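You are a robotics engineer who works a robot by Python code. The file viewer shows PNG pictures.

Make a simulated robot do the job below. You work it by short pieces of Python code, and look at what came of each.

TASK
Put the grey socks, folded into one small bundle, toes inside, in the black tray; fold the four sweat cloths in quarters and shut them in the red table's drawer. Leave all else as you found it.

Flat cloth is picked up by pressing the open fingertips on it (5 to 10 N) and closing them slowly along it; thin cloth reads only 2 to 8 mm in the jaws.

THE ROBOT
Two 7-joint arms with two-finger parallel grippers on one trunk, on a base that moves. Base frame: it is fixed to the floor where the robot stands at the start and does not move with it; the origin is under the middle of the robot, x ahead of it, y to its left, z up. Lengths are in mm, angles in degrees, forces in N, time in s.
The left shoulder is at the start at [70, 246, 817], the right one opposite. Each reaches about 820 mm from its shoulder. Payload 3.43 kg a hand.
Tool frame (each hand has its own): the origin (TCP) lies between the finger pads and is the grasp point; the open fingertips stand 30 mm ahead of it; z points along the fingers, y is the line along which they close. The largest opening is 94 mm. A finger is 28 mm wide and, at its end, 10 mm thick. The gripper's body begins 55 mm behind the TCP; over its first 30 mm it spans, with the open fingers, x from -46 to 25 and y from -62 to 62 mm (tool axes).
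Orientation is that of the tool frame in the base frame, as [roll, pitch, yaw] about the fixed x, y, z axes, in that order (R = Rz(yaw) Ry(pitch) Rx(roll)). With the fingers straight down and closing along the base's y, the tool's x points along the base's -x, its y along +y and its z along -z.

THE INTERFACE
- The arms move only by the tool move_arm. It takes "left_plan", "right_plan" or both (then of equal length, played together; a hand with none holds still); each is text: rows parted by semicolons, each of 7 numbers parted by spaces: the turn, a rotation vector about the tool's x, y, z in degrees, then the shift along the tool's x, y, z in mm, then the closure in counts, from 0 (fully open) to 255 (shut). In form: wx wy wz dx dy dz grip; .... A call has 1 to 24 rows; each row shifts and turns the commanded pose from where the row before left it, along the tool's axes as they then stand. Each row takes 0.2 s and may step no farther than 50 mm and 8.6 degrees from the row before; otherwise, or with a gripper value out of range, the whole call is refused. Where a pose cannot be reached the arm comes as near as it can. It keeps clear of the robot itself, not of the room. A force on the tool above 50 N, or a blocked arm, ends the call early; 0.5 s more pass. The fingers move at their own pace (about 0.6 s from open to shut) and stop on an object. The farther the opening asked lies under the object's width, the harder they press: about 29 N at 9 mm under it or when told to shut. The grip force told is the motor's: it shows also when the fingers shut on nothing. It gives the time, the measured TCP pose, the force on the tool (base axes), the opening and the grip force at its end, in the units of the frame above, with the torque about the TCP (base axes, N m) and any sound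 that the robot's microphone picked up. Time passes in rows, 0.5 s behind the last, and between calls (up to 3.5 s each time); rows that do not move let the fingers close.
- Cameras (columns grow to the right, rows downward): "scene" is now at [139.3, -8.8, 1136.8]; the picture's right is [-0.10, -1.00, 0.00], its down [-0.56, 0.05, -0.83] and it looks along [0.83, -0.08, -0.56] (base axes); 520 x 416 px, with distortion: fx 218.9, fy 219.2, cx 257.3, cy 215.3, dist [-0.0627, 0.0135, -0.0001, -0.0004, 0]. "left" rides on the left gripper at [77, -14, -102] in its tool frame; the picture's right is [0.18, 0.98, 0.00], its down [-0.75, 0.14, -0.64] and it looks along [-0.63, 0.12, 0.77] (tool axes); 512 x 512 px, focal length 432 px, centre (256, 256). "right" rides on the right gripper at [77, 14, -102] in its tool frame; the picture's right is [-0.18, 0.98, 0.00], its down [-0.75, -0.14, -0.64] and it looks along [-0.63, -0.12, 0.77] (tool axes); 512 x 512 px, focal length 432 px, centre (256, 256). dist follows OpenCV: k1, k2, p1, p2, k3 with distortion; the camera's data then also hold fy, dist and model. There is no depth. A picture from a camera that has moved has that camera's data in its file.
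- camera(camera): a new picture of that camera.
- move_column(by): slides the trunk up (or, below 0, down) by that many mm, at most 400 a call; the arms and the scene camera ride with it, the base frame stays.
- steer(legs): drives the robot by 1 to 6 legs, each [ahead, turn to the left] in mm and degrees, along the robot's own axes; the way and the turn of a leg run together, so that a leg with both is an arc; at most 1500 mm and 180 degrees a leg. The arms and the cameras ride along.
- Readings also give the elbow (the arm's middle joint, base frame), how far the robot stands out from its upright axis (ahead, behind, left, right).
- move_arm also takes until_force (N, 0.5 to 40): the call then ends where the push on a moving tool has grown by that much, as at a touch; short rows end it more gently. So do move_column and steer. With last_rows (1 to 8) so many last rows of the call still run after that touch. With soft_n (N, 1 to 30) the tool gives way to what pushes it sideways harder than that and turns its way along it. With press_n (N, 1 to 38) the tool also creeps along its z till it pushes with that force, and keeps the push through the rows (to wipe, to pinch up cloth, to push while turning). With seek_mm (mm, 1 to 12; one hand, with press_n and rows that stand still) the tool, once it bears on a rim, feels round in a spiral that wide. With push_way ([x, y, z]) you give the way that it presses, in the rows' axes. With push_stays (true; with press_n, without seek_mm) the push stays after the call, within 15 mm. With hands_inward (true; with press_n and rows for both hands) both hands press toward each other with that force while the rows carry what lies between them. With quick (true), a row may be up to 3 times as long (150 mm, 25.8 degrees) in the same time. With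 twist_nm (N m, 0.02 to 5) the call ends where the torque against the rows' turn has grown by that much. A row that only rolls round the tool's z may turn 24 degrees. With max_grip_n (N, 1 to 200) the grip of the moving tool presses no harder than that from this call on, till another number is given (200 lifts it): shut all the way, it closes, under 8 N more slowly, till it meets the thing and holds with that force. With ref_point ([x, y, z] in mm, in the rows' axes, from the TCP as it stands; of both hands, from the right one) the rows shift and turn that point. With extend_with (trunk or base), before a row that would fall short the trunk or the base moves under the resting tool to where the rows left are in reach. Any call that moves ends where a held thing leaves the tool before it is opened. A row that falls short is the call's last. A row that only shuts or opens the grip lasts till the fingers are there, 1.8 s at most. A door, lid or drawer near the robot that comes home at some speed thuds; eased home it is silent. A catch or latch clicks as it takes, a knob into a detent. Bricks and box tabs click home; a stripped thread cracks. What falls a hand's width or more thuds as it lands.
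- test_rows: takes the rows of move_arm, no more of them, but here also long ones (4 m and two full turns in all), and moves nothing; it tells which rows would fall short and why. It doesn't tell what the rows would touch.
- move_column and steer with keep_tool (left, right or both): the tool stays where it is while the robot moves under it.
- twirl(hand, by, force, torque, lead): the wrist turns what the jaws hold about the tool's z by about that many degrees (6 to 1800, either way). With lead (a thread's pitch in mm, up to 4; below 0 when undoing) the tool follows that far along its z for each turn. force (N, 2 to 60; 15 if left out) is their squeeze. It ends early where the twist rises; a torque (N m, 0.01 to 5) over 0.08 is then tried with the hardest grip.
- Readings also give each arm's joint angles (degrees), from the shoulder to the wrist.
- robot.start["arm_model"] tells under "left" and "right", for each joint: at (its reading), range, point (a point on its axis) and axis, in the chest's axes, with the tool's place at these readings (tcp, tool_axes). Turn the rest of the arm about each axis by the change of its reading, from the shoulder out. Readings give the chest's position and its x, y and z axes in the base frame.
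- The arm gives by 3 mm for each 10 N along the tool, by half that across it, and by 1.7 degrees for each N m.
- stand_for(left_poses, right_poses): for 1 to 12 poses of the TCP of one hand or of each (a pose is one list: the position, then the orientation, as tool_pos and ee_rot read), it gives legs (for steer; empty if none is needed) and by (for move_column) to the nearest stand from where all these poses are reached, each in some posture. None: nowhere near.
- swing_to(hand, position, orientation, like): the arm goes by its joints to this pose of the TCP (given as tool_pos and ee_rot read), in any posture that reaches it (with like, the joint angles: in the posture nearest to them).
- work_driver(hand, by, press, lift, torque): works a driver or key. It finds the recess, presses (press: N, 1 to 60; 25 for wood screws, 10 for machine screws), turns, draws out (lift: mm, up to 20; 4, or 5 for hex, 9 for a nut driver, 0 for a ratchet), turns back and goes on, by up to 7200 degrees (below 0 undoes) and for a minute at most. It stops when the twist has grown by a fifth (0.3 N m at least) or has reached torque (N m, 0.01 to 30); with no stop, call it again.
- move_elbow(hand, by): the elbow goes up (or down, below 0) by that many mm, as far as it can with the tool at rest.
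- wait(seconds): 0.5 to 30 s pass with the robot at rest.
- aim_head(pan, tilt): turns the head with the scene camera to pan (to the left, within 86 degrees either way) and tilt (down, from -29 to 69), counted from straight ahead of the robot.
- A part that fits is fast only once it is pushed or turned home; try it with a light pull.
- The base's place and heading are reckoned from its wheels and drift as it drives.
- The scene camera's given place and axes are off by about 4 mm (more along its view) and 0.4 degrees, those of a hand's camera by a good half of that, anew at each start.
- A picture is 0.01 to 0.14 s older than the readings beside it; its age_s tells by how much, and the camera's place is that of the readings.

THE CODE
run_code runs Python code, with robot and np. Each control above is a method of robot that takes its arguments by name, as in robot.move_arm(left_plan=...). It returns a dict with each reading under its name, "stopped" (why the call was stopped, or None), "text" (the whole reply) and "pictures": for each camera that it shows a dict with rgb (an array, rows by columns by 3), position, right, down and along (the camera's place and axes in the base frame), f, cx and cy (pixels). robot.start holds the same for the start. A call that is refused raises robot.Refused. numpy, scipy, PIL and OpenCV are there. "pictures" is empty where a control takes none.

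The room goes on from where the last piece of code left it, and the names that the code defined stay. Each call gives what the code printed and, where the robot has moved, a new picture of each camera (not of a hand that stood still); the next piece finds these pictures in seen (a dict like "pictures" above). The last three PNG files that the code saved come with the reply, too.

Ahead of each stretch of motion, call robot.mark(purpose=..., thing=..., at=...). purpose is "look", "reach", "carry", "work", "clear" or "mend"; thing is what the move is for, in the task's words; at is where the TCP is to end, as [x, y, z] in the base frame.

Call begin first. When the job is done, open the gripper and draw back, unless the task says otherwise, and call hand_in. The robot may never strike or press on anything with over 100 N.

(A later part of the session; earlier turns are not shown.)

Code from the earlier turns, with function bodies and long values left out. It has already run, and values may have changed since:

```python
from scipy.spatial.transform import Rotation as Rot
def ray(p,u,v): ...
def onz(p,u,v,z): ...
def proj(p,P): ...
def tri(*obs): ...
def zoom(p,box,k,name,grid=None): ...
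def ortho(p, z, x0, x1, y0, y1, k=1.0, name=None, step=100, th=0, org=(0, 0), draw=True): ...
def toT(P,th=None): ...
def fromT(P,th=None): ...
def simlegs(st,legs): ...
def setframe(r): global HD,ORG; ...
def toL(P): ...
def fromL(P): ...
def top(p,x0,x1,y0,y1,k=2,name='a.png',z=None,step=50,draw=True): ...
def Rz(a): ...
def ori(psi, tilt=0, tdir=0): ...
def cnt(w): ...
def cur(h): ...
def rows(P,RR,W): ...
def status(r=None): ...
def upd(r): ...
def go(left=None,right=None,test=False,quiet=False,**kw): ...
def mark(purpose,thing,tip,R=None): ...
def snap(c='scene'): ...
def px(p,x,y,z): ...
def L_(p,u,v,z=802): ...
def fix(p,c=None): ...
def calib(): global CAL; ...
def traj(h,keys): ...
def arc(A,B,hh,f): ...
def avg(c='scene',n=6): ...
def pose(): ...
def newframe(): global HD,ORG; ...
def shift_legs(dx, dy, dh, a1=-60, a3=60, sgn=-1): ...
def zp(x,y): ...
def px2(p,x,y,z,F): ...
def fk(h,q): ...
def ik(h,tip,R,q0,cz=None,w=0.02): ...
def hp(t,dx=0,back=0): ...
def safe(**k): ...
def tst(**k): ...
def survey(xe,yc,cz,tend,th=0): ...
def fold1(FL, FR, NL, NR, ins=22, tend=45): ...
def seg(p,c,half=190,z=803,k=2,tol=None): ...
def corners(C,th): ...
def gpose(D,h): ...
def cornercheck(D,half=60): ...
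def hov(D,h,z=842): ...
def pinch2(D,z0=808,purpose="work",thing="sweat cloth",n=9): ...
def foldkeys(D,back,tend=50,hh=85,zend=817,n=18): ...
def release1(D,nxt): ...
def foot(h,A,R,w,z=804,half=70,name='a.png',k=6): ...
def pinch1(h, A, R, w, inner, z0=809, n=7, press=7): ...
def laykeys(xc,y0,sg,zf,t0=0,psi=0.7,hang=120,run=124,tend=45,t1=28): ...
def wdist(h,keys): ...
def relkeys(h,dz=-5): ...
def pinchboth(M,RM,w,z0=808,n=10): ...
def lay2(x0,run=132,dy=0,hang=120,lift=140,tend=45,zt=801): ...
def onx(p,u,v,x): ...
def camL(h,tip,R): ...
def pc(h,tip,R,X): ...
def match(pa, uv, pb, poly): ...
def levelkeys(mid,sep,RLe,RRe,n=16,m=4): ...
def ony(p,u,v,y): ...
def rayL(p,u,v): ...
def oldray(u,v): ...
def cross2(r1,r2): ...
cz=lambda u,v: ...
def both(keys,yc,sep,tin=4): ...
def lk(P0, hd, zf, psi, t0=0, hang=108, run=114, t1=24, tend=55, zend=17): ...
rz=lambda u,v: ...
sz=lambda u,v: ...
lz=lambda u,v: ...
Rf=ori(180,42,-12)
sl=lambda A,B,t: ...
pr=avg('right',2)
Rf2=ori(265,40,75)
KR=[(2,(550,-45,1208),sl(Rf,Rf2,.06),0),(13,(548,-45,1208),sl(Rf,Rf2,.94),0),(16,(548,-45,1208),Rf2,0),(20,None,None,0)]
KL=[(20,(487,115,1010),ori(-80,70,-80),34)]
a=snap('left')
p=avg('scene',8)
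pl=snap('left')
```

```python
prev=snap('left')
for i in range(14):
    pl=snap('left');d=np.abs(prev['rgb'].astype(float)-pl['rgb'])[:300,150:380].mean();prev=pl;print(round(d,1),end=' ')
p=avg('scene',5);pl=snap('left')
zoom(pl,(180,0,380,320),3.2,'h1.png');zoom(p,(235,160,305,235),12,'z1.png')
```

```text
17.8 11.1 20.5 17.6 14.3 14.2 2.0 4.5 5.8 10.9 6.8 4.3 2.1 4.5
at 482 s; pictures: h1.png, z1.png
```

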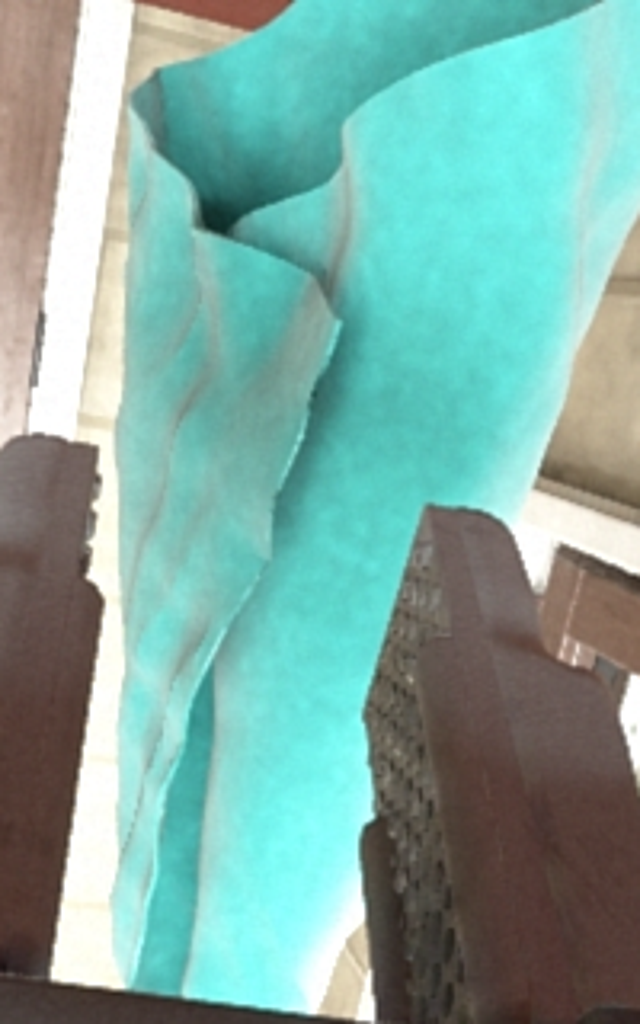

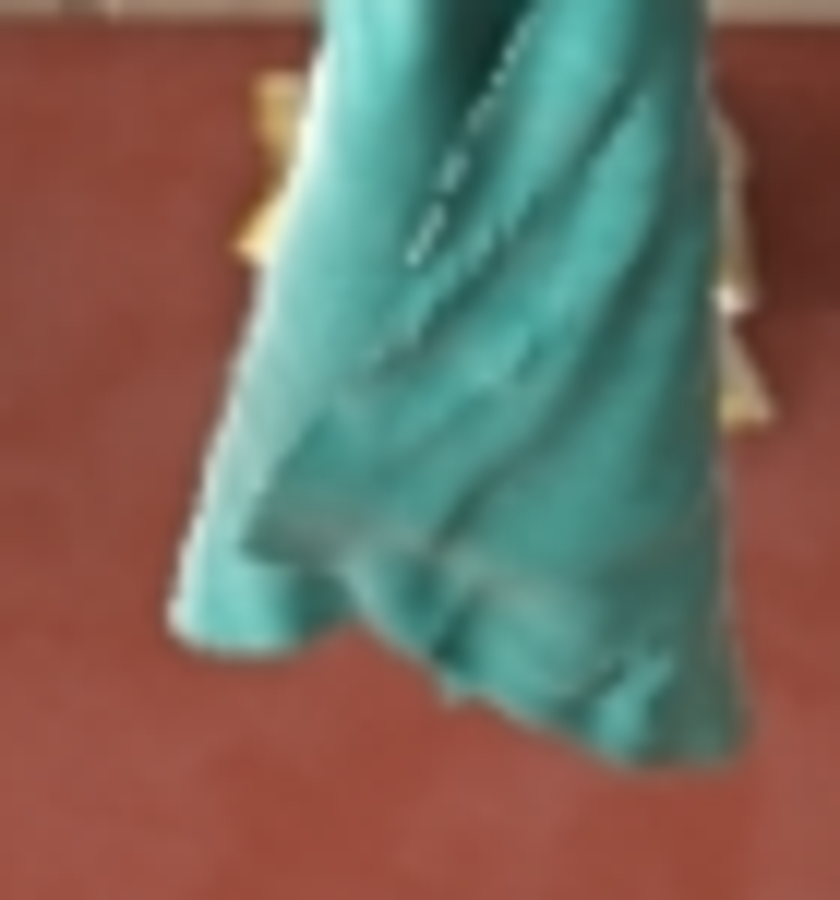

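```python
lz=lambda u,v:(180+u/3.2-.5,v/3.2-.5);sz=lambda u,v:(235+u/12-.5,160+v/12-.5)
X,e=tri((pl,*lz(339,322)),(p,*sz(243,548)));C=toL(X);print(C.round(1),e)
E2=[sz(243,548),sz(300,562),sz(345,570),sz(400,630),sz(450,680),sz(520,705)]
for a in [(316,278),(255,247),(196,230),(188,180)]: print('edge2',match(pl,lz(*a),p,E2))
E1=[sz(243,548),sz(285,470),sz(335,400),sz(375,350),sz(412,265),sz(455,170),sz(530,20)]
for a in [(325,370),(303,440),(275,500),(268,560),(215,660),(165,790)]: print('edge1',match(pl,lz(*a),p,E1))
EI=[sz(170,625),sz(230,655),sz(300,650),sz(350,625)]
for a in [(560,20),(420,70),(348,120)]: print('inner low edge',match(pl,lz(*a),p,EI))
```

```text
[525.3  -0.6 977.6] [1.0, 1.0]
edge2 (array([525.5, -26. , 969.2]), 0.0, array([263.7, 207.5]))
edge2 (array([514.5, -36.3, 965.4]), 0.1, array([267.4, 211.5]))
edge2 (array([503.7, -45.2, 964.1]), 0.1, array([270.6, 214.7]))
edge2 (array([502.8, -58.5, 954. ]), 0.1, array([275. , 217.2]))
edge1 (array([523.9,  -2.1, 985.7]), 0.1, array([255.4, 204. ]))
edge1 (array([523.5,  -6.6, 999.2]), 0.0, array([257. , 200.9]))
edge1 (array([ 521.2,  -10. , 1011.7]), 0.0, array([258.4, 198.5]))
edge1 (array([ 524. ,  -17.4, 1024.8]), 0.1, array([261.3, 194.4]))
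edge1 (array([ 519.2,  -27.2, 1049.6]), 0.0, array([265.4, 189.1]))
edge1 (array([ 514.9,  -35.1, 1083.4]), 0.0, array([269.3, 180.5]))
inner low edge (array([546. ,  18.3, 924.7]), 0.3, array([248.7, 211.6]))
inner low edge (array([529.1,   3.1, 934.2]), 0.0, array([253.5, 214. ]))
inner low edge (array([522.4, -10.6, 942.9]), 0.7, array([258.1, 213.8]))
at 482 s; pictures: none, as the robot has not moved
```

```python
E1=[sz(455,170),sz(530,20),sz(560,-40)]
for a in [(150,900),(133,980)]: print('edge1',match(pl,lz(*a),p,E1))
Rg=ori(-85,74,-85)
A=np.array([504,-63,1098.])
mark('mend','sweat cloth (teal), first corner anew',(511,-25,990),Rg)
r=safe(left=[(7,A-75*Rg[:,2],Rg,26),(11,A-24*Rg[:,2],Rg,26),(12,None,None,26)])
pl=avg('left',2);p=avg('scene',4)
zoom(pl,(130,0,380,300),3.4,'h1.png');zoom(p,(235,140,305,215),12,'z1.png')
```

```text
edge1 (array([ 518.1,  -45.4, 1115.7]), 0.2, array([274.6, 169.4]))
edge1 (array([ 519.4,  -54.2, 1142.5]), 0.1, array([279.4, 159.6]))
left tip [ 502.6  -39.9 1105.3] z [0.09, -0.96, -0.27] y [1.0, 0.09, 0.01] F [-0.9  0.1 -1.2] w 27.3 gf 0.1 q [118.4, 43.0, 58.9, 107.3, 21.1, -31.5, -86.4] elb [ 278.9  425.4 1248. ]
right tip [ 547.9  -45.6 1208.2] z [0.17, 0.62, -0.77] y [0.99, -0.13, 0.11] F [ 0.4 -0.5 -0.4] w 1.9 gf 23.3 q [91.9, 32.0, 125.6, 85.5, -43.4, -107.9, -172.6] elb [ 327.3 -380.3 1178. ]
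t 484.3 stopped None chest [   0.1   -0.3 1152. ]
TEXT ["left joints allow a turn about the tool's z of: [160.0, -280.0]"]
at 484 s; pictures: scene, left, h1.png, z1.png
```

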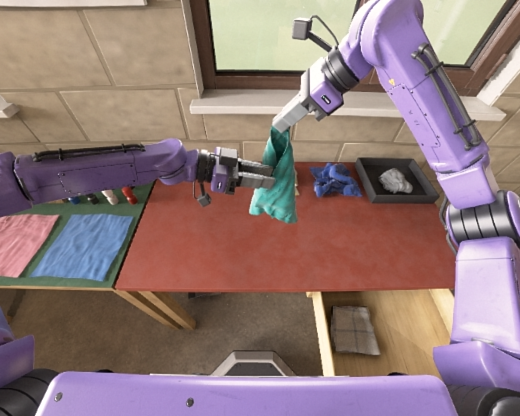

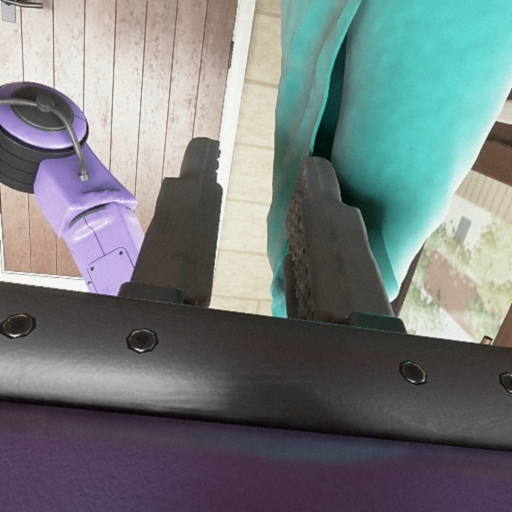

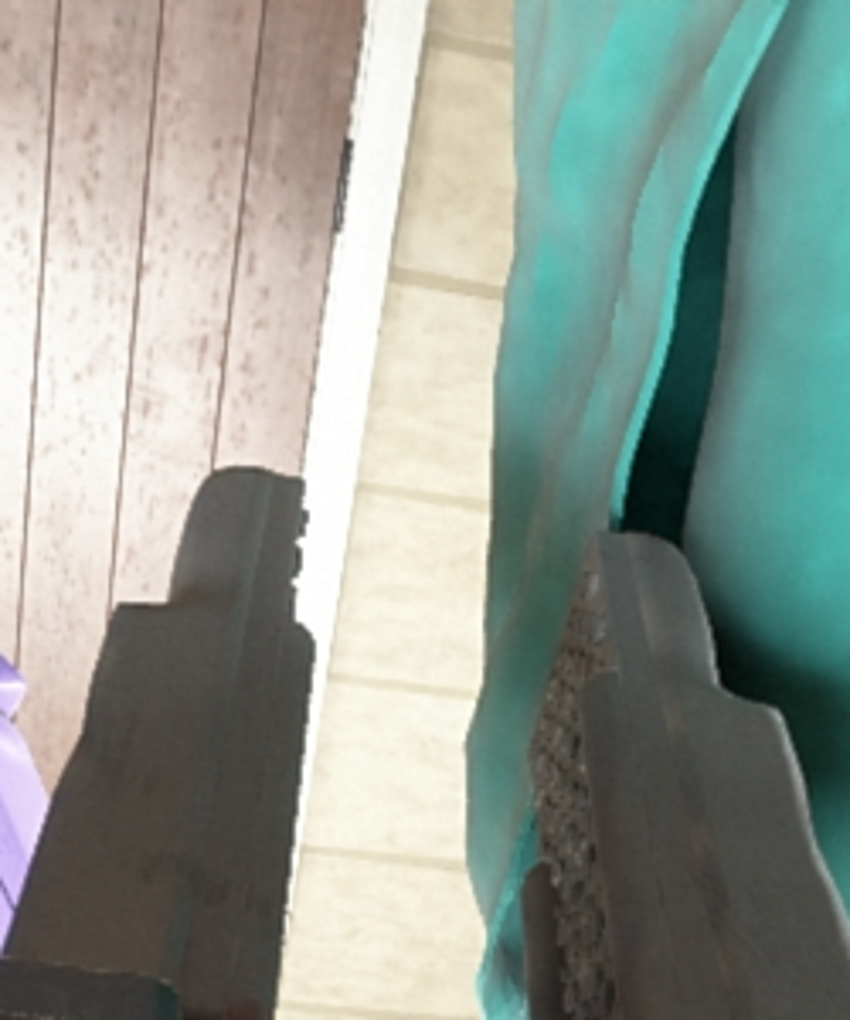

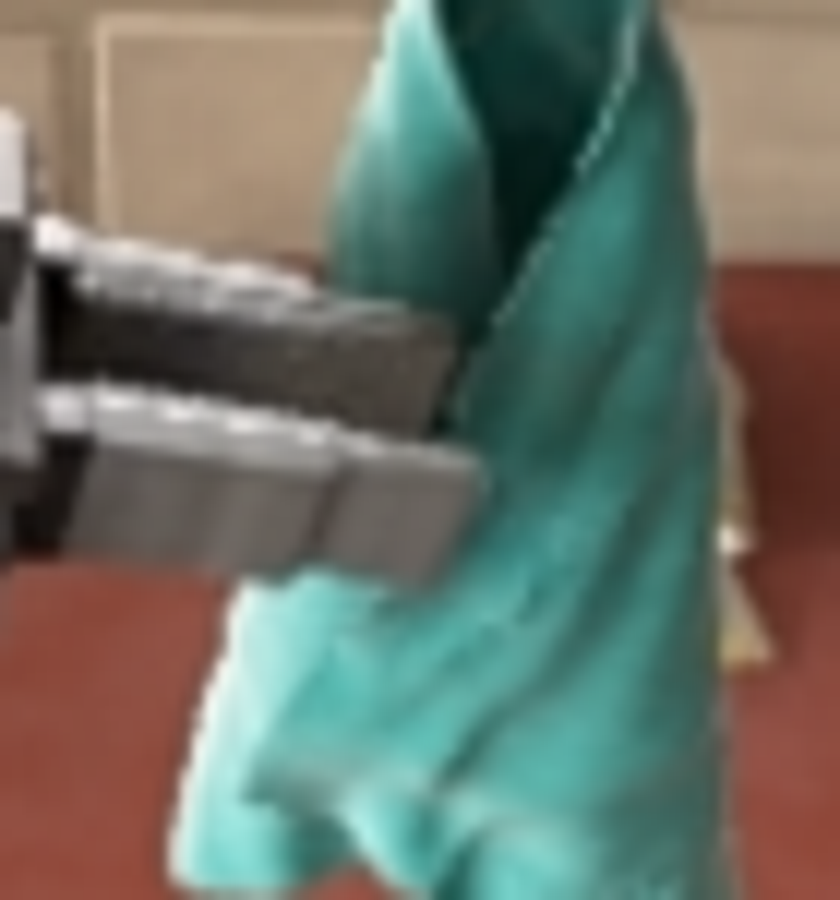

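```python
r=safe(left=[(3,(507.5,-42,1126),Rg,26),(7,(509.5,-70,1118),Rg,26),(8,None,None,26)],quiet=True)
pl=avg('left',2);p=avg('scene',4)
zoom(pl,(130,0,380,300),3.4,'h1.png');zoom(p,(235,140,305,215),12,'z1.png')
```

```text
at 486 s; pictures: scene, left, h1.png, z1.png
```

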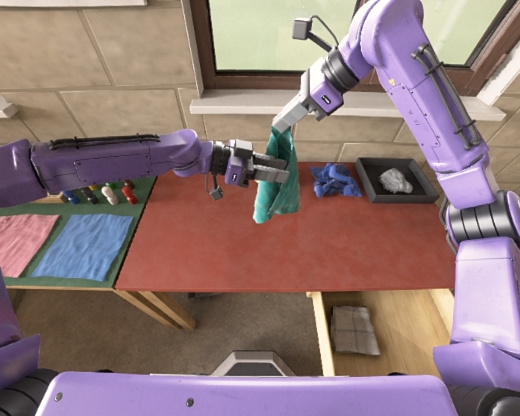

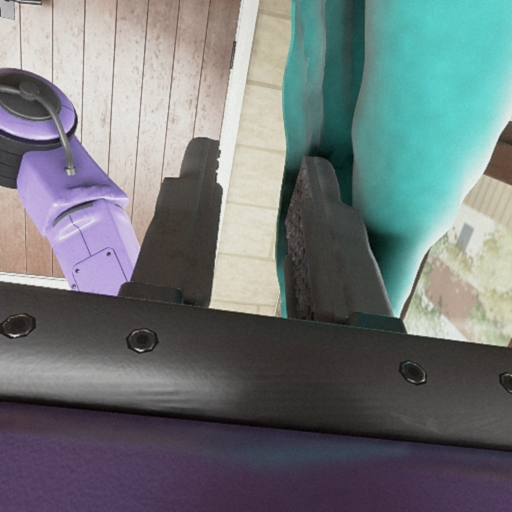

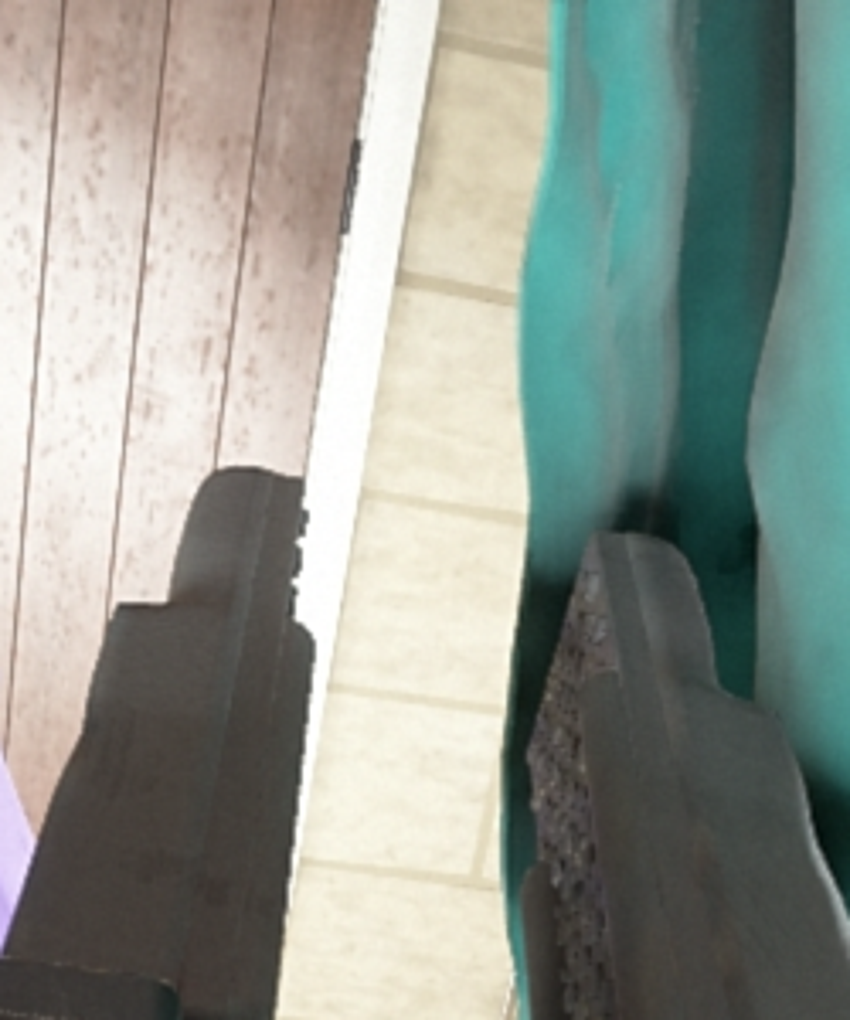

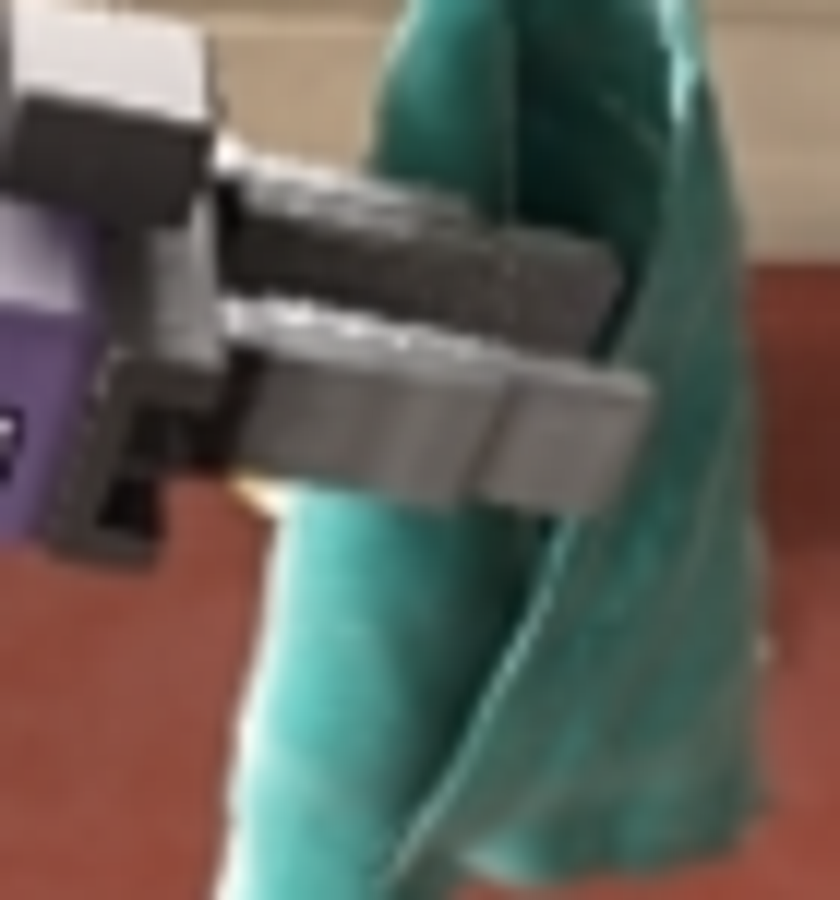

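```python
lz=lambda u,v:(130+u/3.4-.5,v/3.4-.5);sz=lambda u,v:(235+u/12-.5,140+v/12-.5)
E1=[sz(680,120),sz(650,280),sz(610,380),sz(560,530),sz(520,640),sz(460,760),sz(390,880)]
for a in [(503,800),(515,650),(528,520),(520,300),(540,180),(553,20)]: print('edge1',match(pl,lz(*a),p,E1))
zoom(p,(235,170,305,240),12,'z1.png')
```

```text
edge1 (array([ 521. ,  -76.3, 1137.8]), 0.1, array([289., 161.]))
edge1 (array([ 517.5,  -72.2, 1119.1]), 0.1, array([286.4, 168.6]))
edge1 (array([ 515.4,  -69.3, 1105.1]), 0.1, array([284.5, 173.8]))
edge1 (array([ 509.2,  -64.5, 1084.8]), 0.0, array([281.7, 181.9]))
edge1 (array([ 508.5,  -62.7, 1074.7]), 0.1, array([280.6, 185.2]))
edge1 (array([ 506.7,  -60.4, 1063. ]), 0.1, array([279.2, 189. ]))
at 486 s; pictures: z1.png
```

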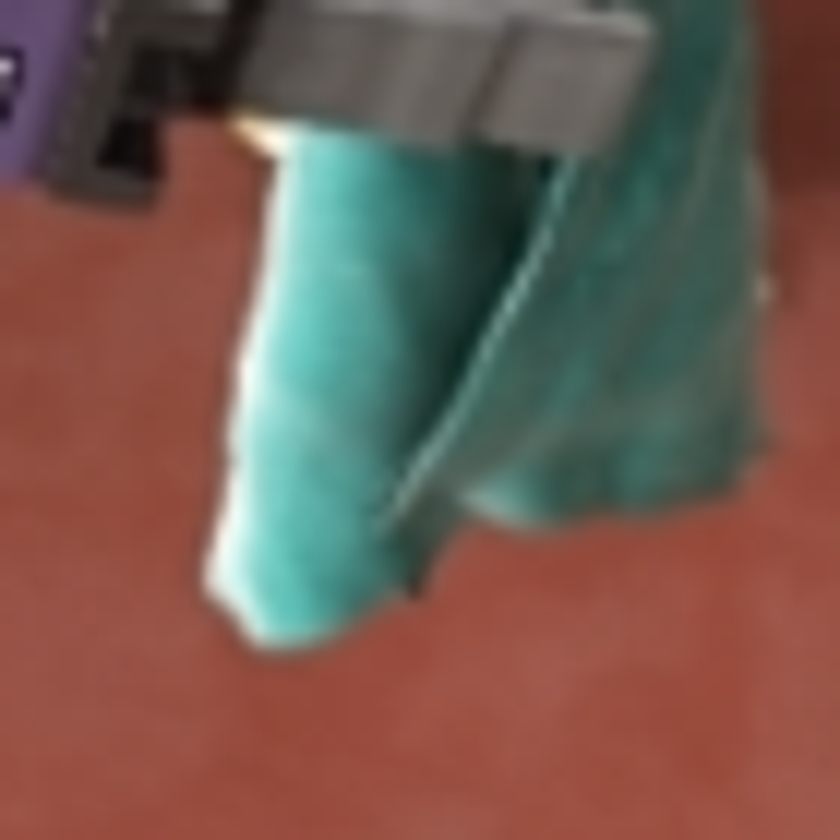

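```python
r=safe(left=[(4,(503,-71,1078),Rg,31),(8,(500,-57,1032),Rg,32),(12,(500,-42,997),Rg,32),(14,None,None,32)],quiet=True)
pl=avg('left',2);p=avg('scene',4)
zoom(pl,(130,0,380,300),3.4,'h1.png');zoom(p,(235,170,305,240),12,'z1.png')
```

```text
at 492 s; pictures: scene, left, h1.png, z1.png
```

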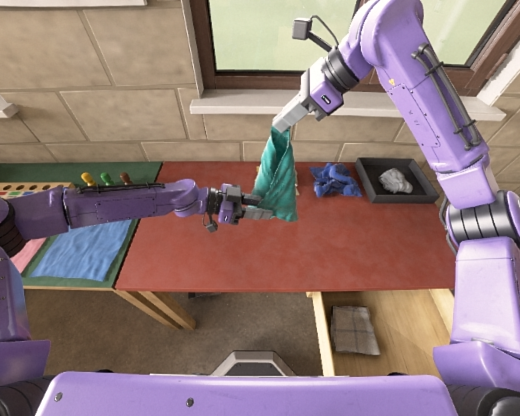

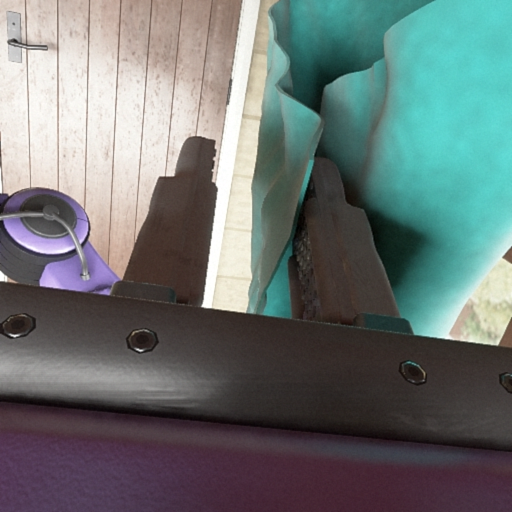

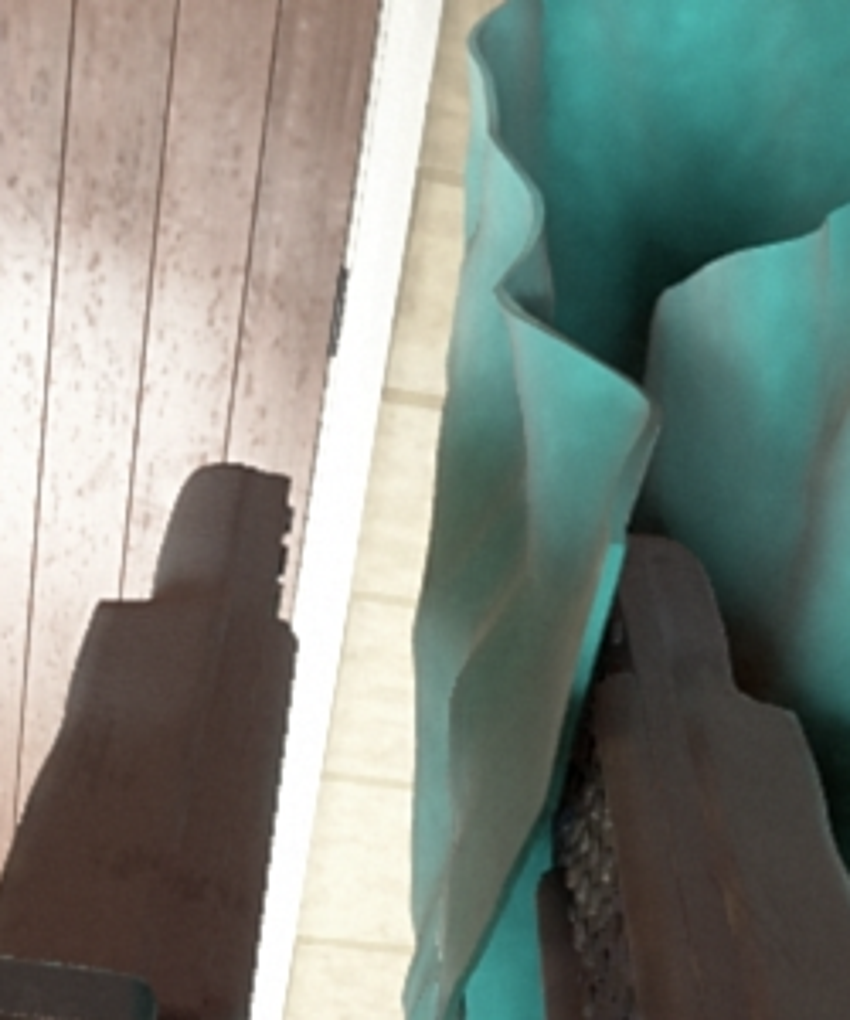

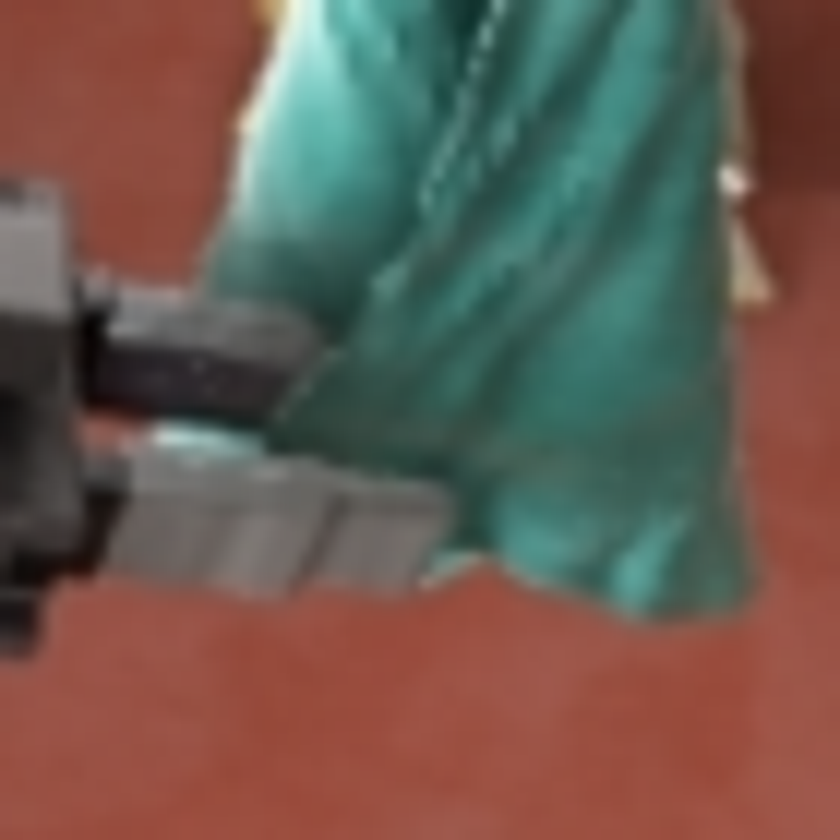

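```python
X,e=tri((pl,311.8,159.8),(p,255.6,207.2));C=toL(X);tp,Rc=cur('left');d=(C-tp)@Rc;print(C.round(1),e,d.round(1))
G=tp+Rc@np.array([d[0]-12,0,d[2]+24]);G=G+Rc[:,1]*6;print(G)
assert np.linalg.norm(G-tp)<30
r=safe(left=[(3,G-Rc[:,1]*6,Rg,30),(7,G,Rg,0),(8,None,None,0)])
pl=avg('left',2);zoom(pl,(130,0,380,300),3.4,'h1.png')
```

```text
[509.2  -4.7 981.5] [5.4, 5.4] [ 24.6  12.7 -30.8]
[504.8 -31.6 986.3]
left tip [505.3 -31.7 986.1] z [0.08, -0.96, -0.27] y [1.0, 0.09, 0.0] F [-0.8  0.1 -1.6] w 6.2 gf 29.4 q [98.0, 43.7, 63.1, 103.2, 18.0, -30.5, -100.5] elb [ 297.   426.8 1171. ]
right tip [ 547.9  -45.6 1208.2] z [0.17, 0.62, -0.77] y [0.99, -0.13, 0.11] F [ 0.7  0.  -0.6] w 1.9 gf 22.9 q [91.9, 32.0, 125.6, 85.5, -43.4, -107.9, -172.5] elb [ 327.3 -380.3 1178. ]
t 494.1 stopped None chest [   0.1   -0.3 1152. ]
TEXT ["left joints allow a turn about the tool's z of: [140.0, -300.0]"]
at 494 s; pictures: scene, left, h1.png
```

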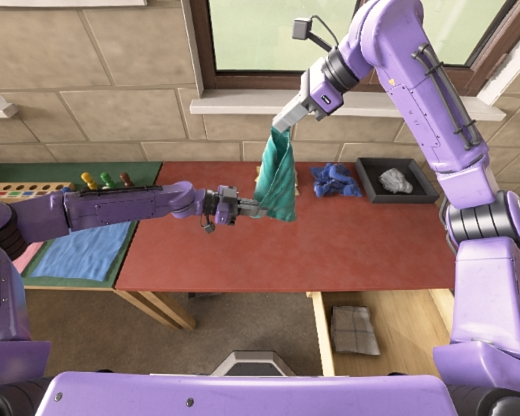

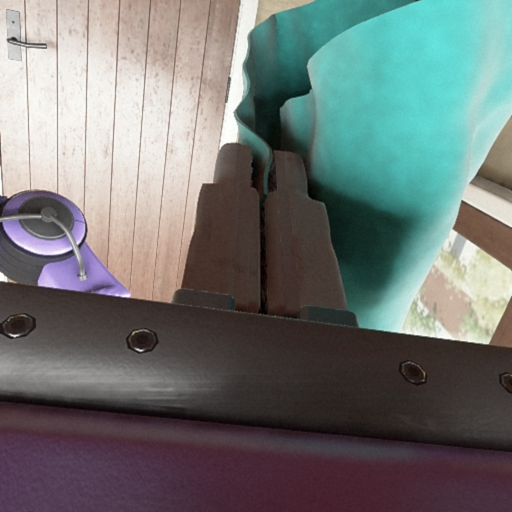

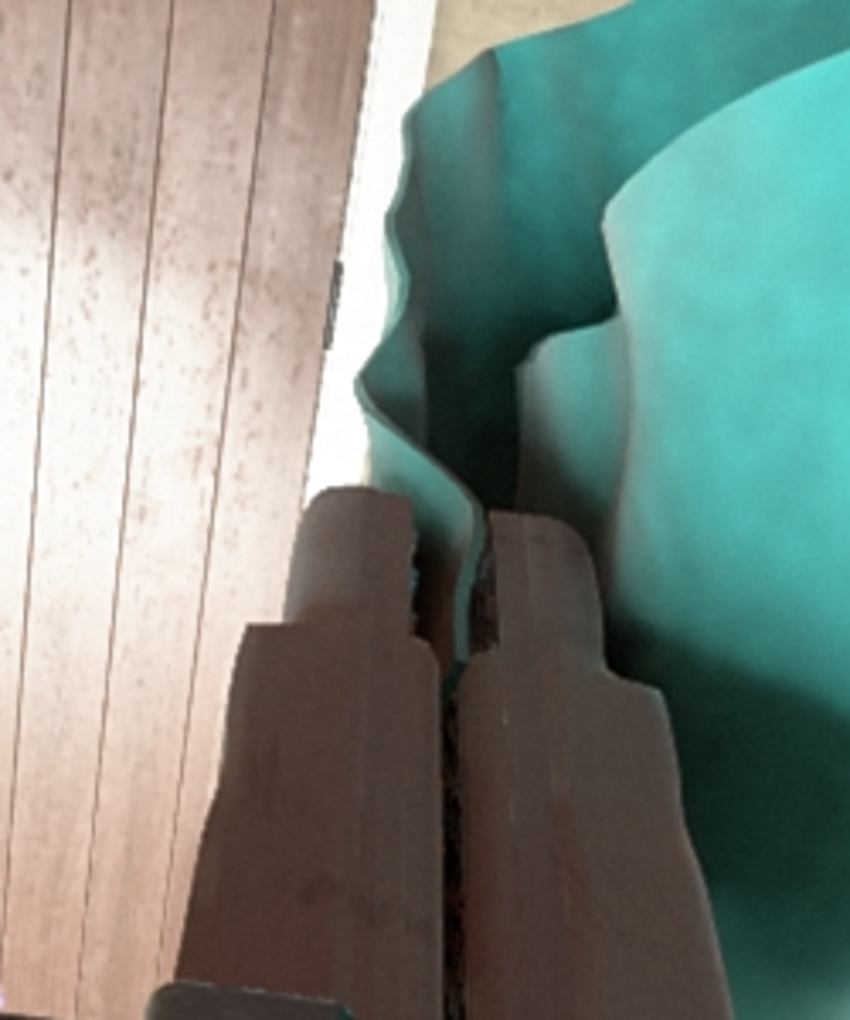

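```python
K=levelkeys((500,-40,1115),236,ori(-90,4,-90),ori(90,4,90),n=24,m=6)
pR,RR_=cur('right');pL,RL=cur('left')
KL=[];KR=[]
m0=(pL+pR)/2;d0=(pL-pR)/np.linalg.norm(pL-pR);ax=np.cross(d0,[0,1,0]);an=np.arccos(d0[1]);ax/=np.linalg.norm(ax)
for n,t,s in [(4,.05,222),(8,.18,218),(12,.38,218),(16,.62,222),(20,.85,229),(24,1,236)]:
    d=Rot.from_rotvec(ax*an*t).apply(d0);c=m0+(np.array([500,-40,1115])-m0)*t;u=n/24
    KL.append((n,c+d*s/2,sl(RL,ori(-90,4,-90),t),0));KR.append((n,c-d*s/2,ori(265-175*u,40-36*u,75+15*u),0))
mark('mend','sweat cloth (teal)',KL[-1][1],KL[-1][2])
r=safe(left=KL,right=KR)
p=avg('scene',4);zoom(p,(180,110,380,280),5,'z1.png')
```

```text
left tip [ 499.6   78.  1115.3] z [-0.0, -0.07, -1.0] y [1.0, 0.0, -0.0] F [ 0.2  0.4 -1. ] w 6.2 gf 29.1 q [156.2, 3.6, 28.5, 87.9, 13.3, -84.2, -36.9] elb [ 211.3  250.1 1406. ]
right tip [ 499.6 -157.9 1115.3] z [-0.0, 0.07, -1.0] y [-1.0, 0.0, 0.0] F [ 0.  -0.6 -0.3] w 1.9 gf 23.1 q [132.4, 38.4, 65.1, 93.1, -20.3, -108.4, -7.0] elb [ 258.7 -404.9 1306. ]
t 499.6 stopped None chest [   0.1   -0.5 1151.2]
TEXT ["left joints allow a turn about the tool's z of: [220.0, -110.0]", "right joints allow a turn about the tool's z of: [240.0, -210.0]"]
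at 500 s; pictures: scene, right, left, z1.png
```

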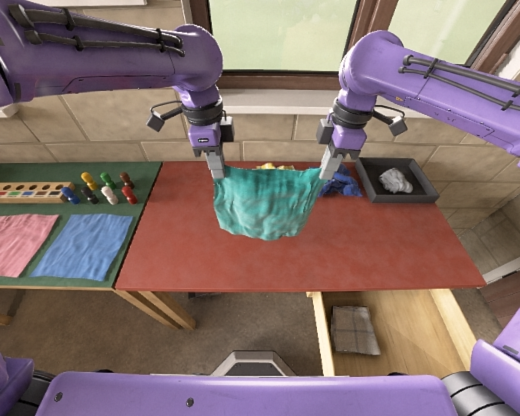

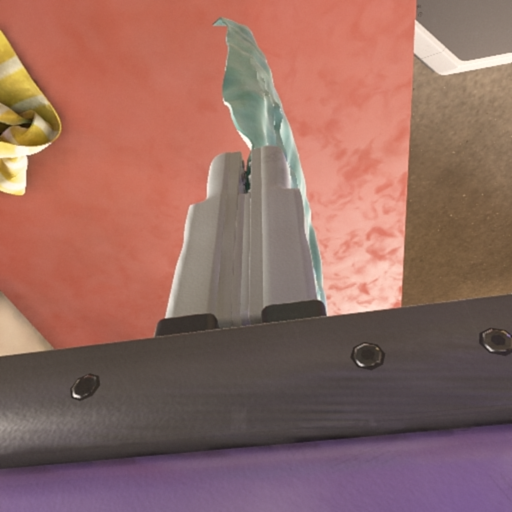

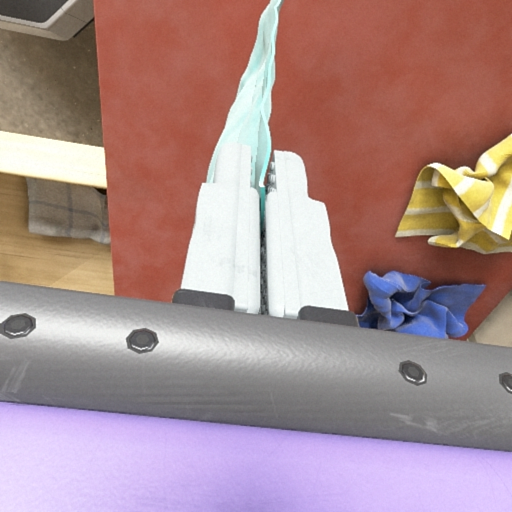

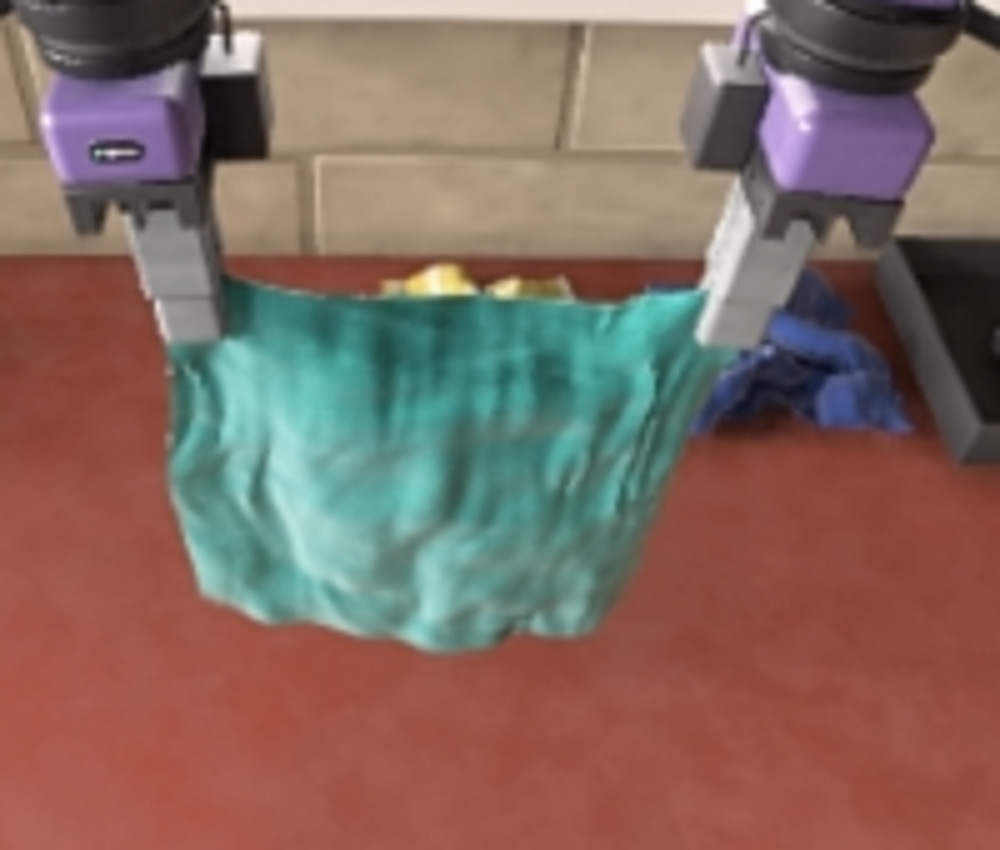

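```python
KA=both([(7,402,268,0),(9,398,250,0),(13,455,232,0),(15,492,212,0)],-62,247)
mark('work','sweat cloth (teal), first fold',(600,-185,922),ori(90))
r=safe(**KA)
p=avg('scene',4);zoom(p,(180,150,380,300),5,'z1.png')
```

```text
left tip [ 492.    61.5 1012.6] z [0.0, -0.07, -1.0] y [1.0, -0.0, 0.0] F [ 0.2  0.2 -0.2] w 6.2 gf 29.2 q [144.6, 8.6, 35.7, 96.3, -7.8, -68.3, -30.8] elb [ 256.9  272.3 1372. ]
right tip [ 492.  -185.8 1013.8] z [-0.0, 0.07, -1.0] y [-1.0, 0.0, 0.0] F [-0.7 -0.6 -1. ] w 1.9 gf 22.8 q [124.2, 46.8, 62.1, 103.8, -36.4, -96.1, -11.2] elb [ 257.4 -439.8 1261. ]
t 503.4 stopped None chest [  -0.4   -0.5 1150.5]
TEXT ["left joints allow a turn about the tool's z of: [220.0, -130.0]", "right joints allow a turn about the tool's z of: [250.0, -210.0]"]
at 504 s; pictures: scene, right, left, z1.png
```

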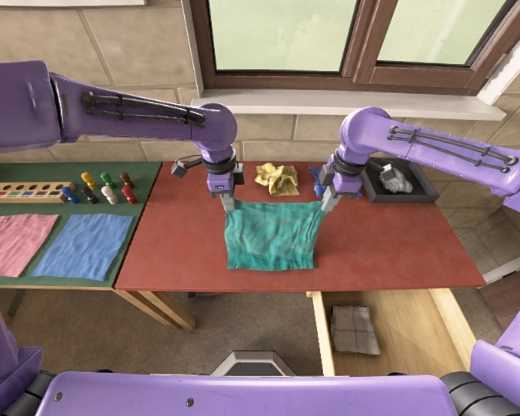

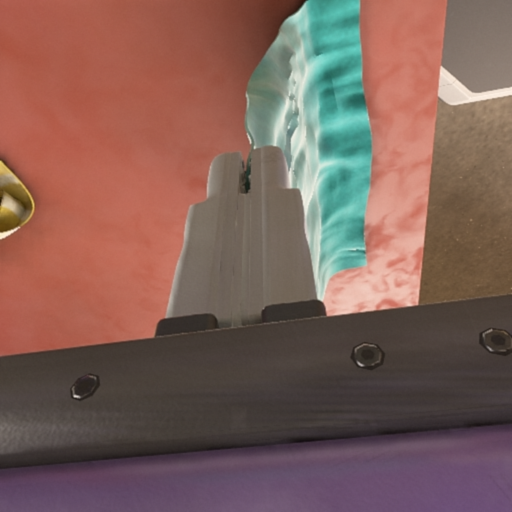

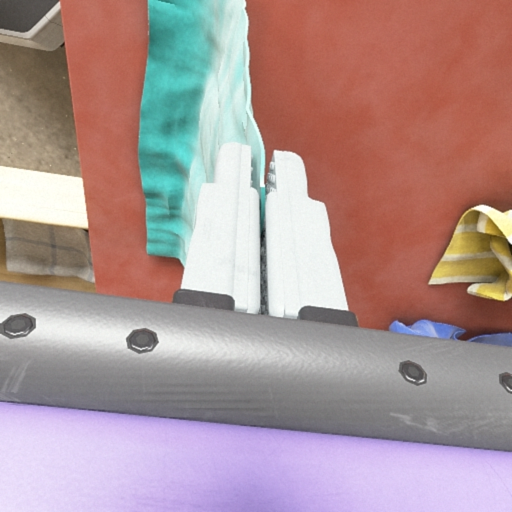

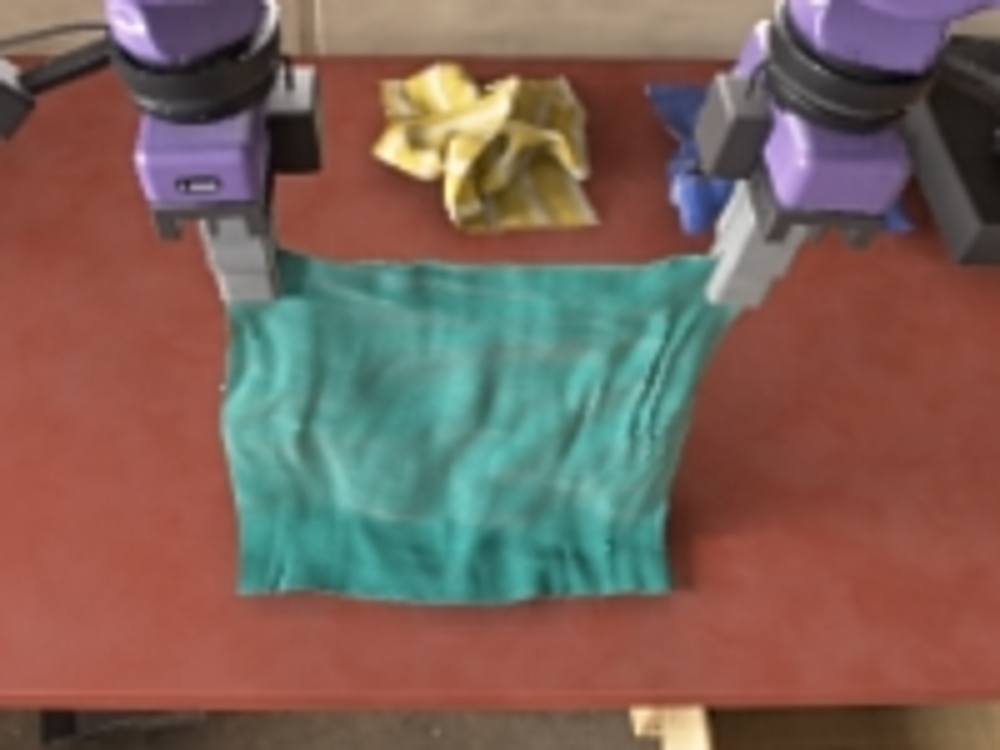

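```python
KA=both([(4,545,168,0),(8,596,122,0)],-66,247)
r=safe(quiet=True,**KA)
p=avg('scene',6);top(p,380,700,-280,140,2.4,'t1.png',z=803,step=20)
```

```text
at 510 s; pictures: scene, right, left, t1.png
```

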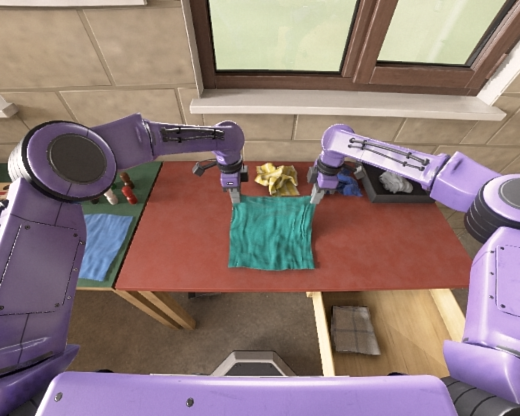

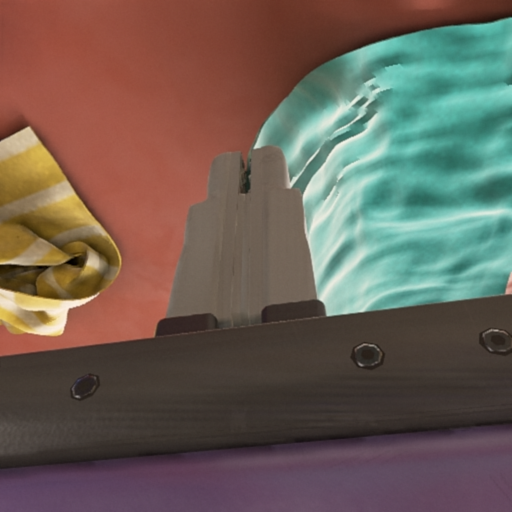

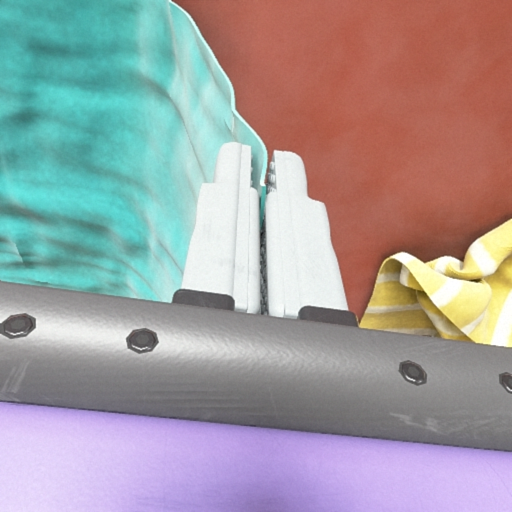

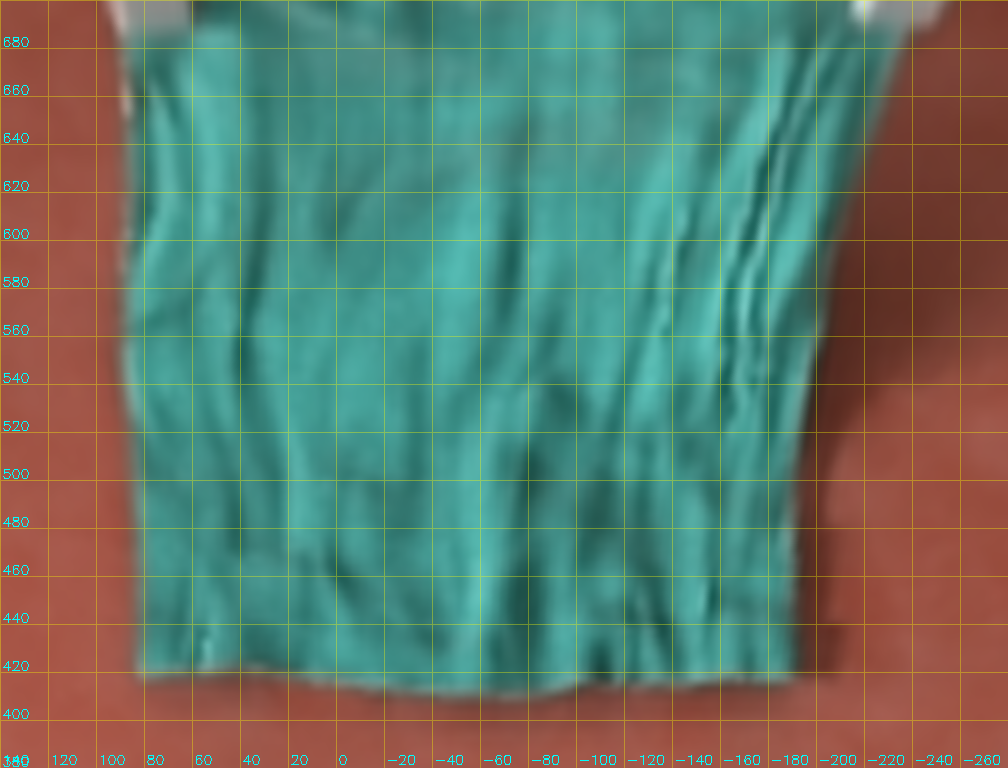

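```python
KB=both([(3,556,122,0),(6,523,115,9),(9,493,98,20),(12,470,72,31),(15,458,42,41),(18,454,14,47)],-56,247,tin=2)
for h,s in(('left',1),('right',-1)):
    for i,yc in((0,-62),(1,-59),(2,-57)):
        k=KB[h][i];KB[h][i]=(k[0],(k[1][0],yc+s*123.5,k[1][2]),k[2],0)
mark('work','sweat cloth (teal), first fold',KB['right'][-1][1],KB['right'][-1][2])
r=safe(quiet=True,**KB)
def rel2(h,dz=-2,back=36,dt=10):
    p,R=cur(h);u=R[:,1]*np.sign(R[2,1]);z=R[:,2];hz=np.r_[z[:2],0]/np.linalg.norm(z[:2])
    a=p+[0,0,dz];b=a+8*u;ax=np.cross(z,[0,0,-1]);ax/=np.linalg.norm(ax)
    R2=Rot.from_rotvec(ax*np.radians(dt)).as_matrix()@R;e=b-back*hz+[0,0,8]
    return [(1,a,R,0),(3,b,R,18),(7,e,R2,18)],e
kl,el=rel2('left');kr,er=rel2('right')
KL=kl+[(11,el+[5,20,45],ori(-90,24,-15),30),(22,(470,200,900),ori(-90,10,-90),48)]
KR=kr+[(10,er+[6,0,40],ori(82,27,0),34),(17,(462,-110,875),ori(41,12,0),70),(24,(486,-58,850),ori(0),88)]
mark('clear','sweat cloth (teal)',(486,-58,850),ori(0))
r=safe(left=KL,right=KR)
p=avg('scene',6);top(p,380,700,-280,140,2.4,'t1.png',z=805,step=20)
```

```text
left tip [470.1 199.9 899.5] z [-0.0, -0.17, -0.99] y [1.0, -0.0, 0.0] F [ 0.4 -0.7 -0.1] w 46.2 gf 0.1 q [136.0, 38.2, 27.6, 111.5, -37.9, -55.3, -37.2] elb [ 252.6  414.  1302. ]
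right tip [485.7 -57.7 849.1] z [0.0, -0.0, -1.0] y [-0.01, 1.0, -0.0] F [-0.5 -0.7  0.5] w 88.6 gf 0.1 q [104.2, 21.7, 60.4, 95.7, -56.4, -76.9, 89.2] elb [ 343.  -330.4 1204. ]
t 519.8 stopped None chest [  -0.    -0.3 1150.3]
TEXT ["left joints allow a turn about the tool's z of: [150.0, -280.0]", "right joints allow a turn about the tool's z of: [130.0, -280.0]"]
at 520 s; pictures: scene, right, left, t1.png
```

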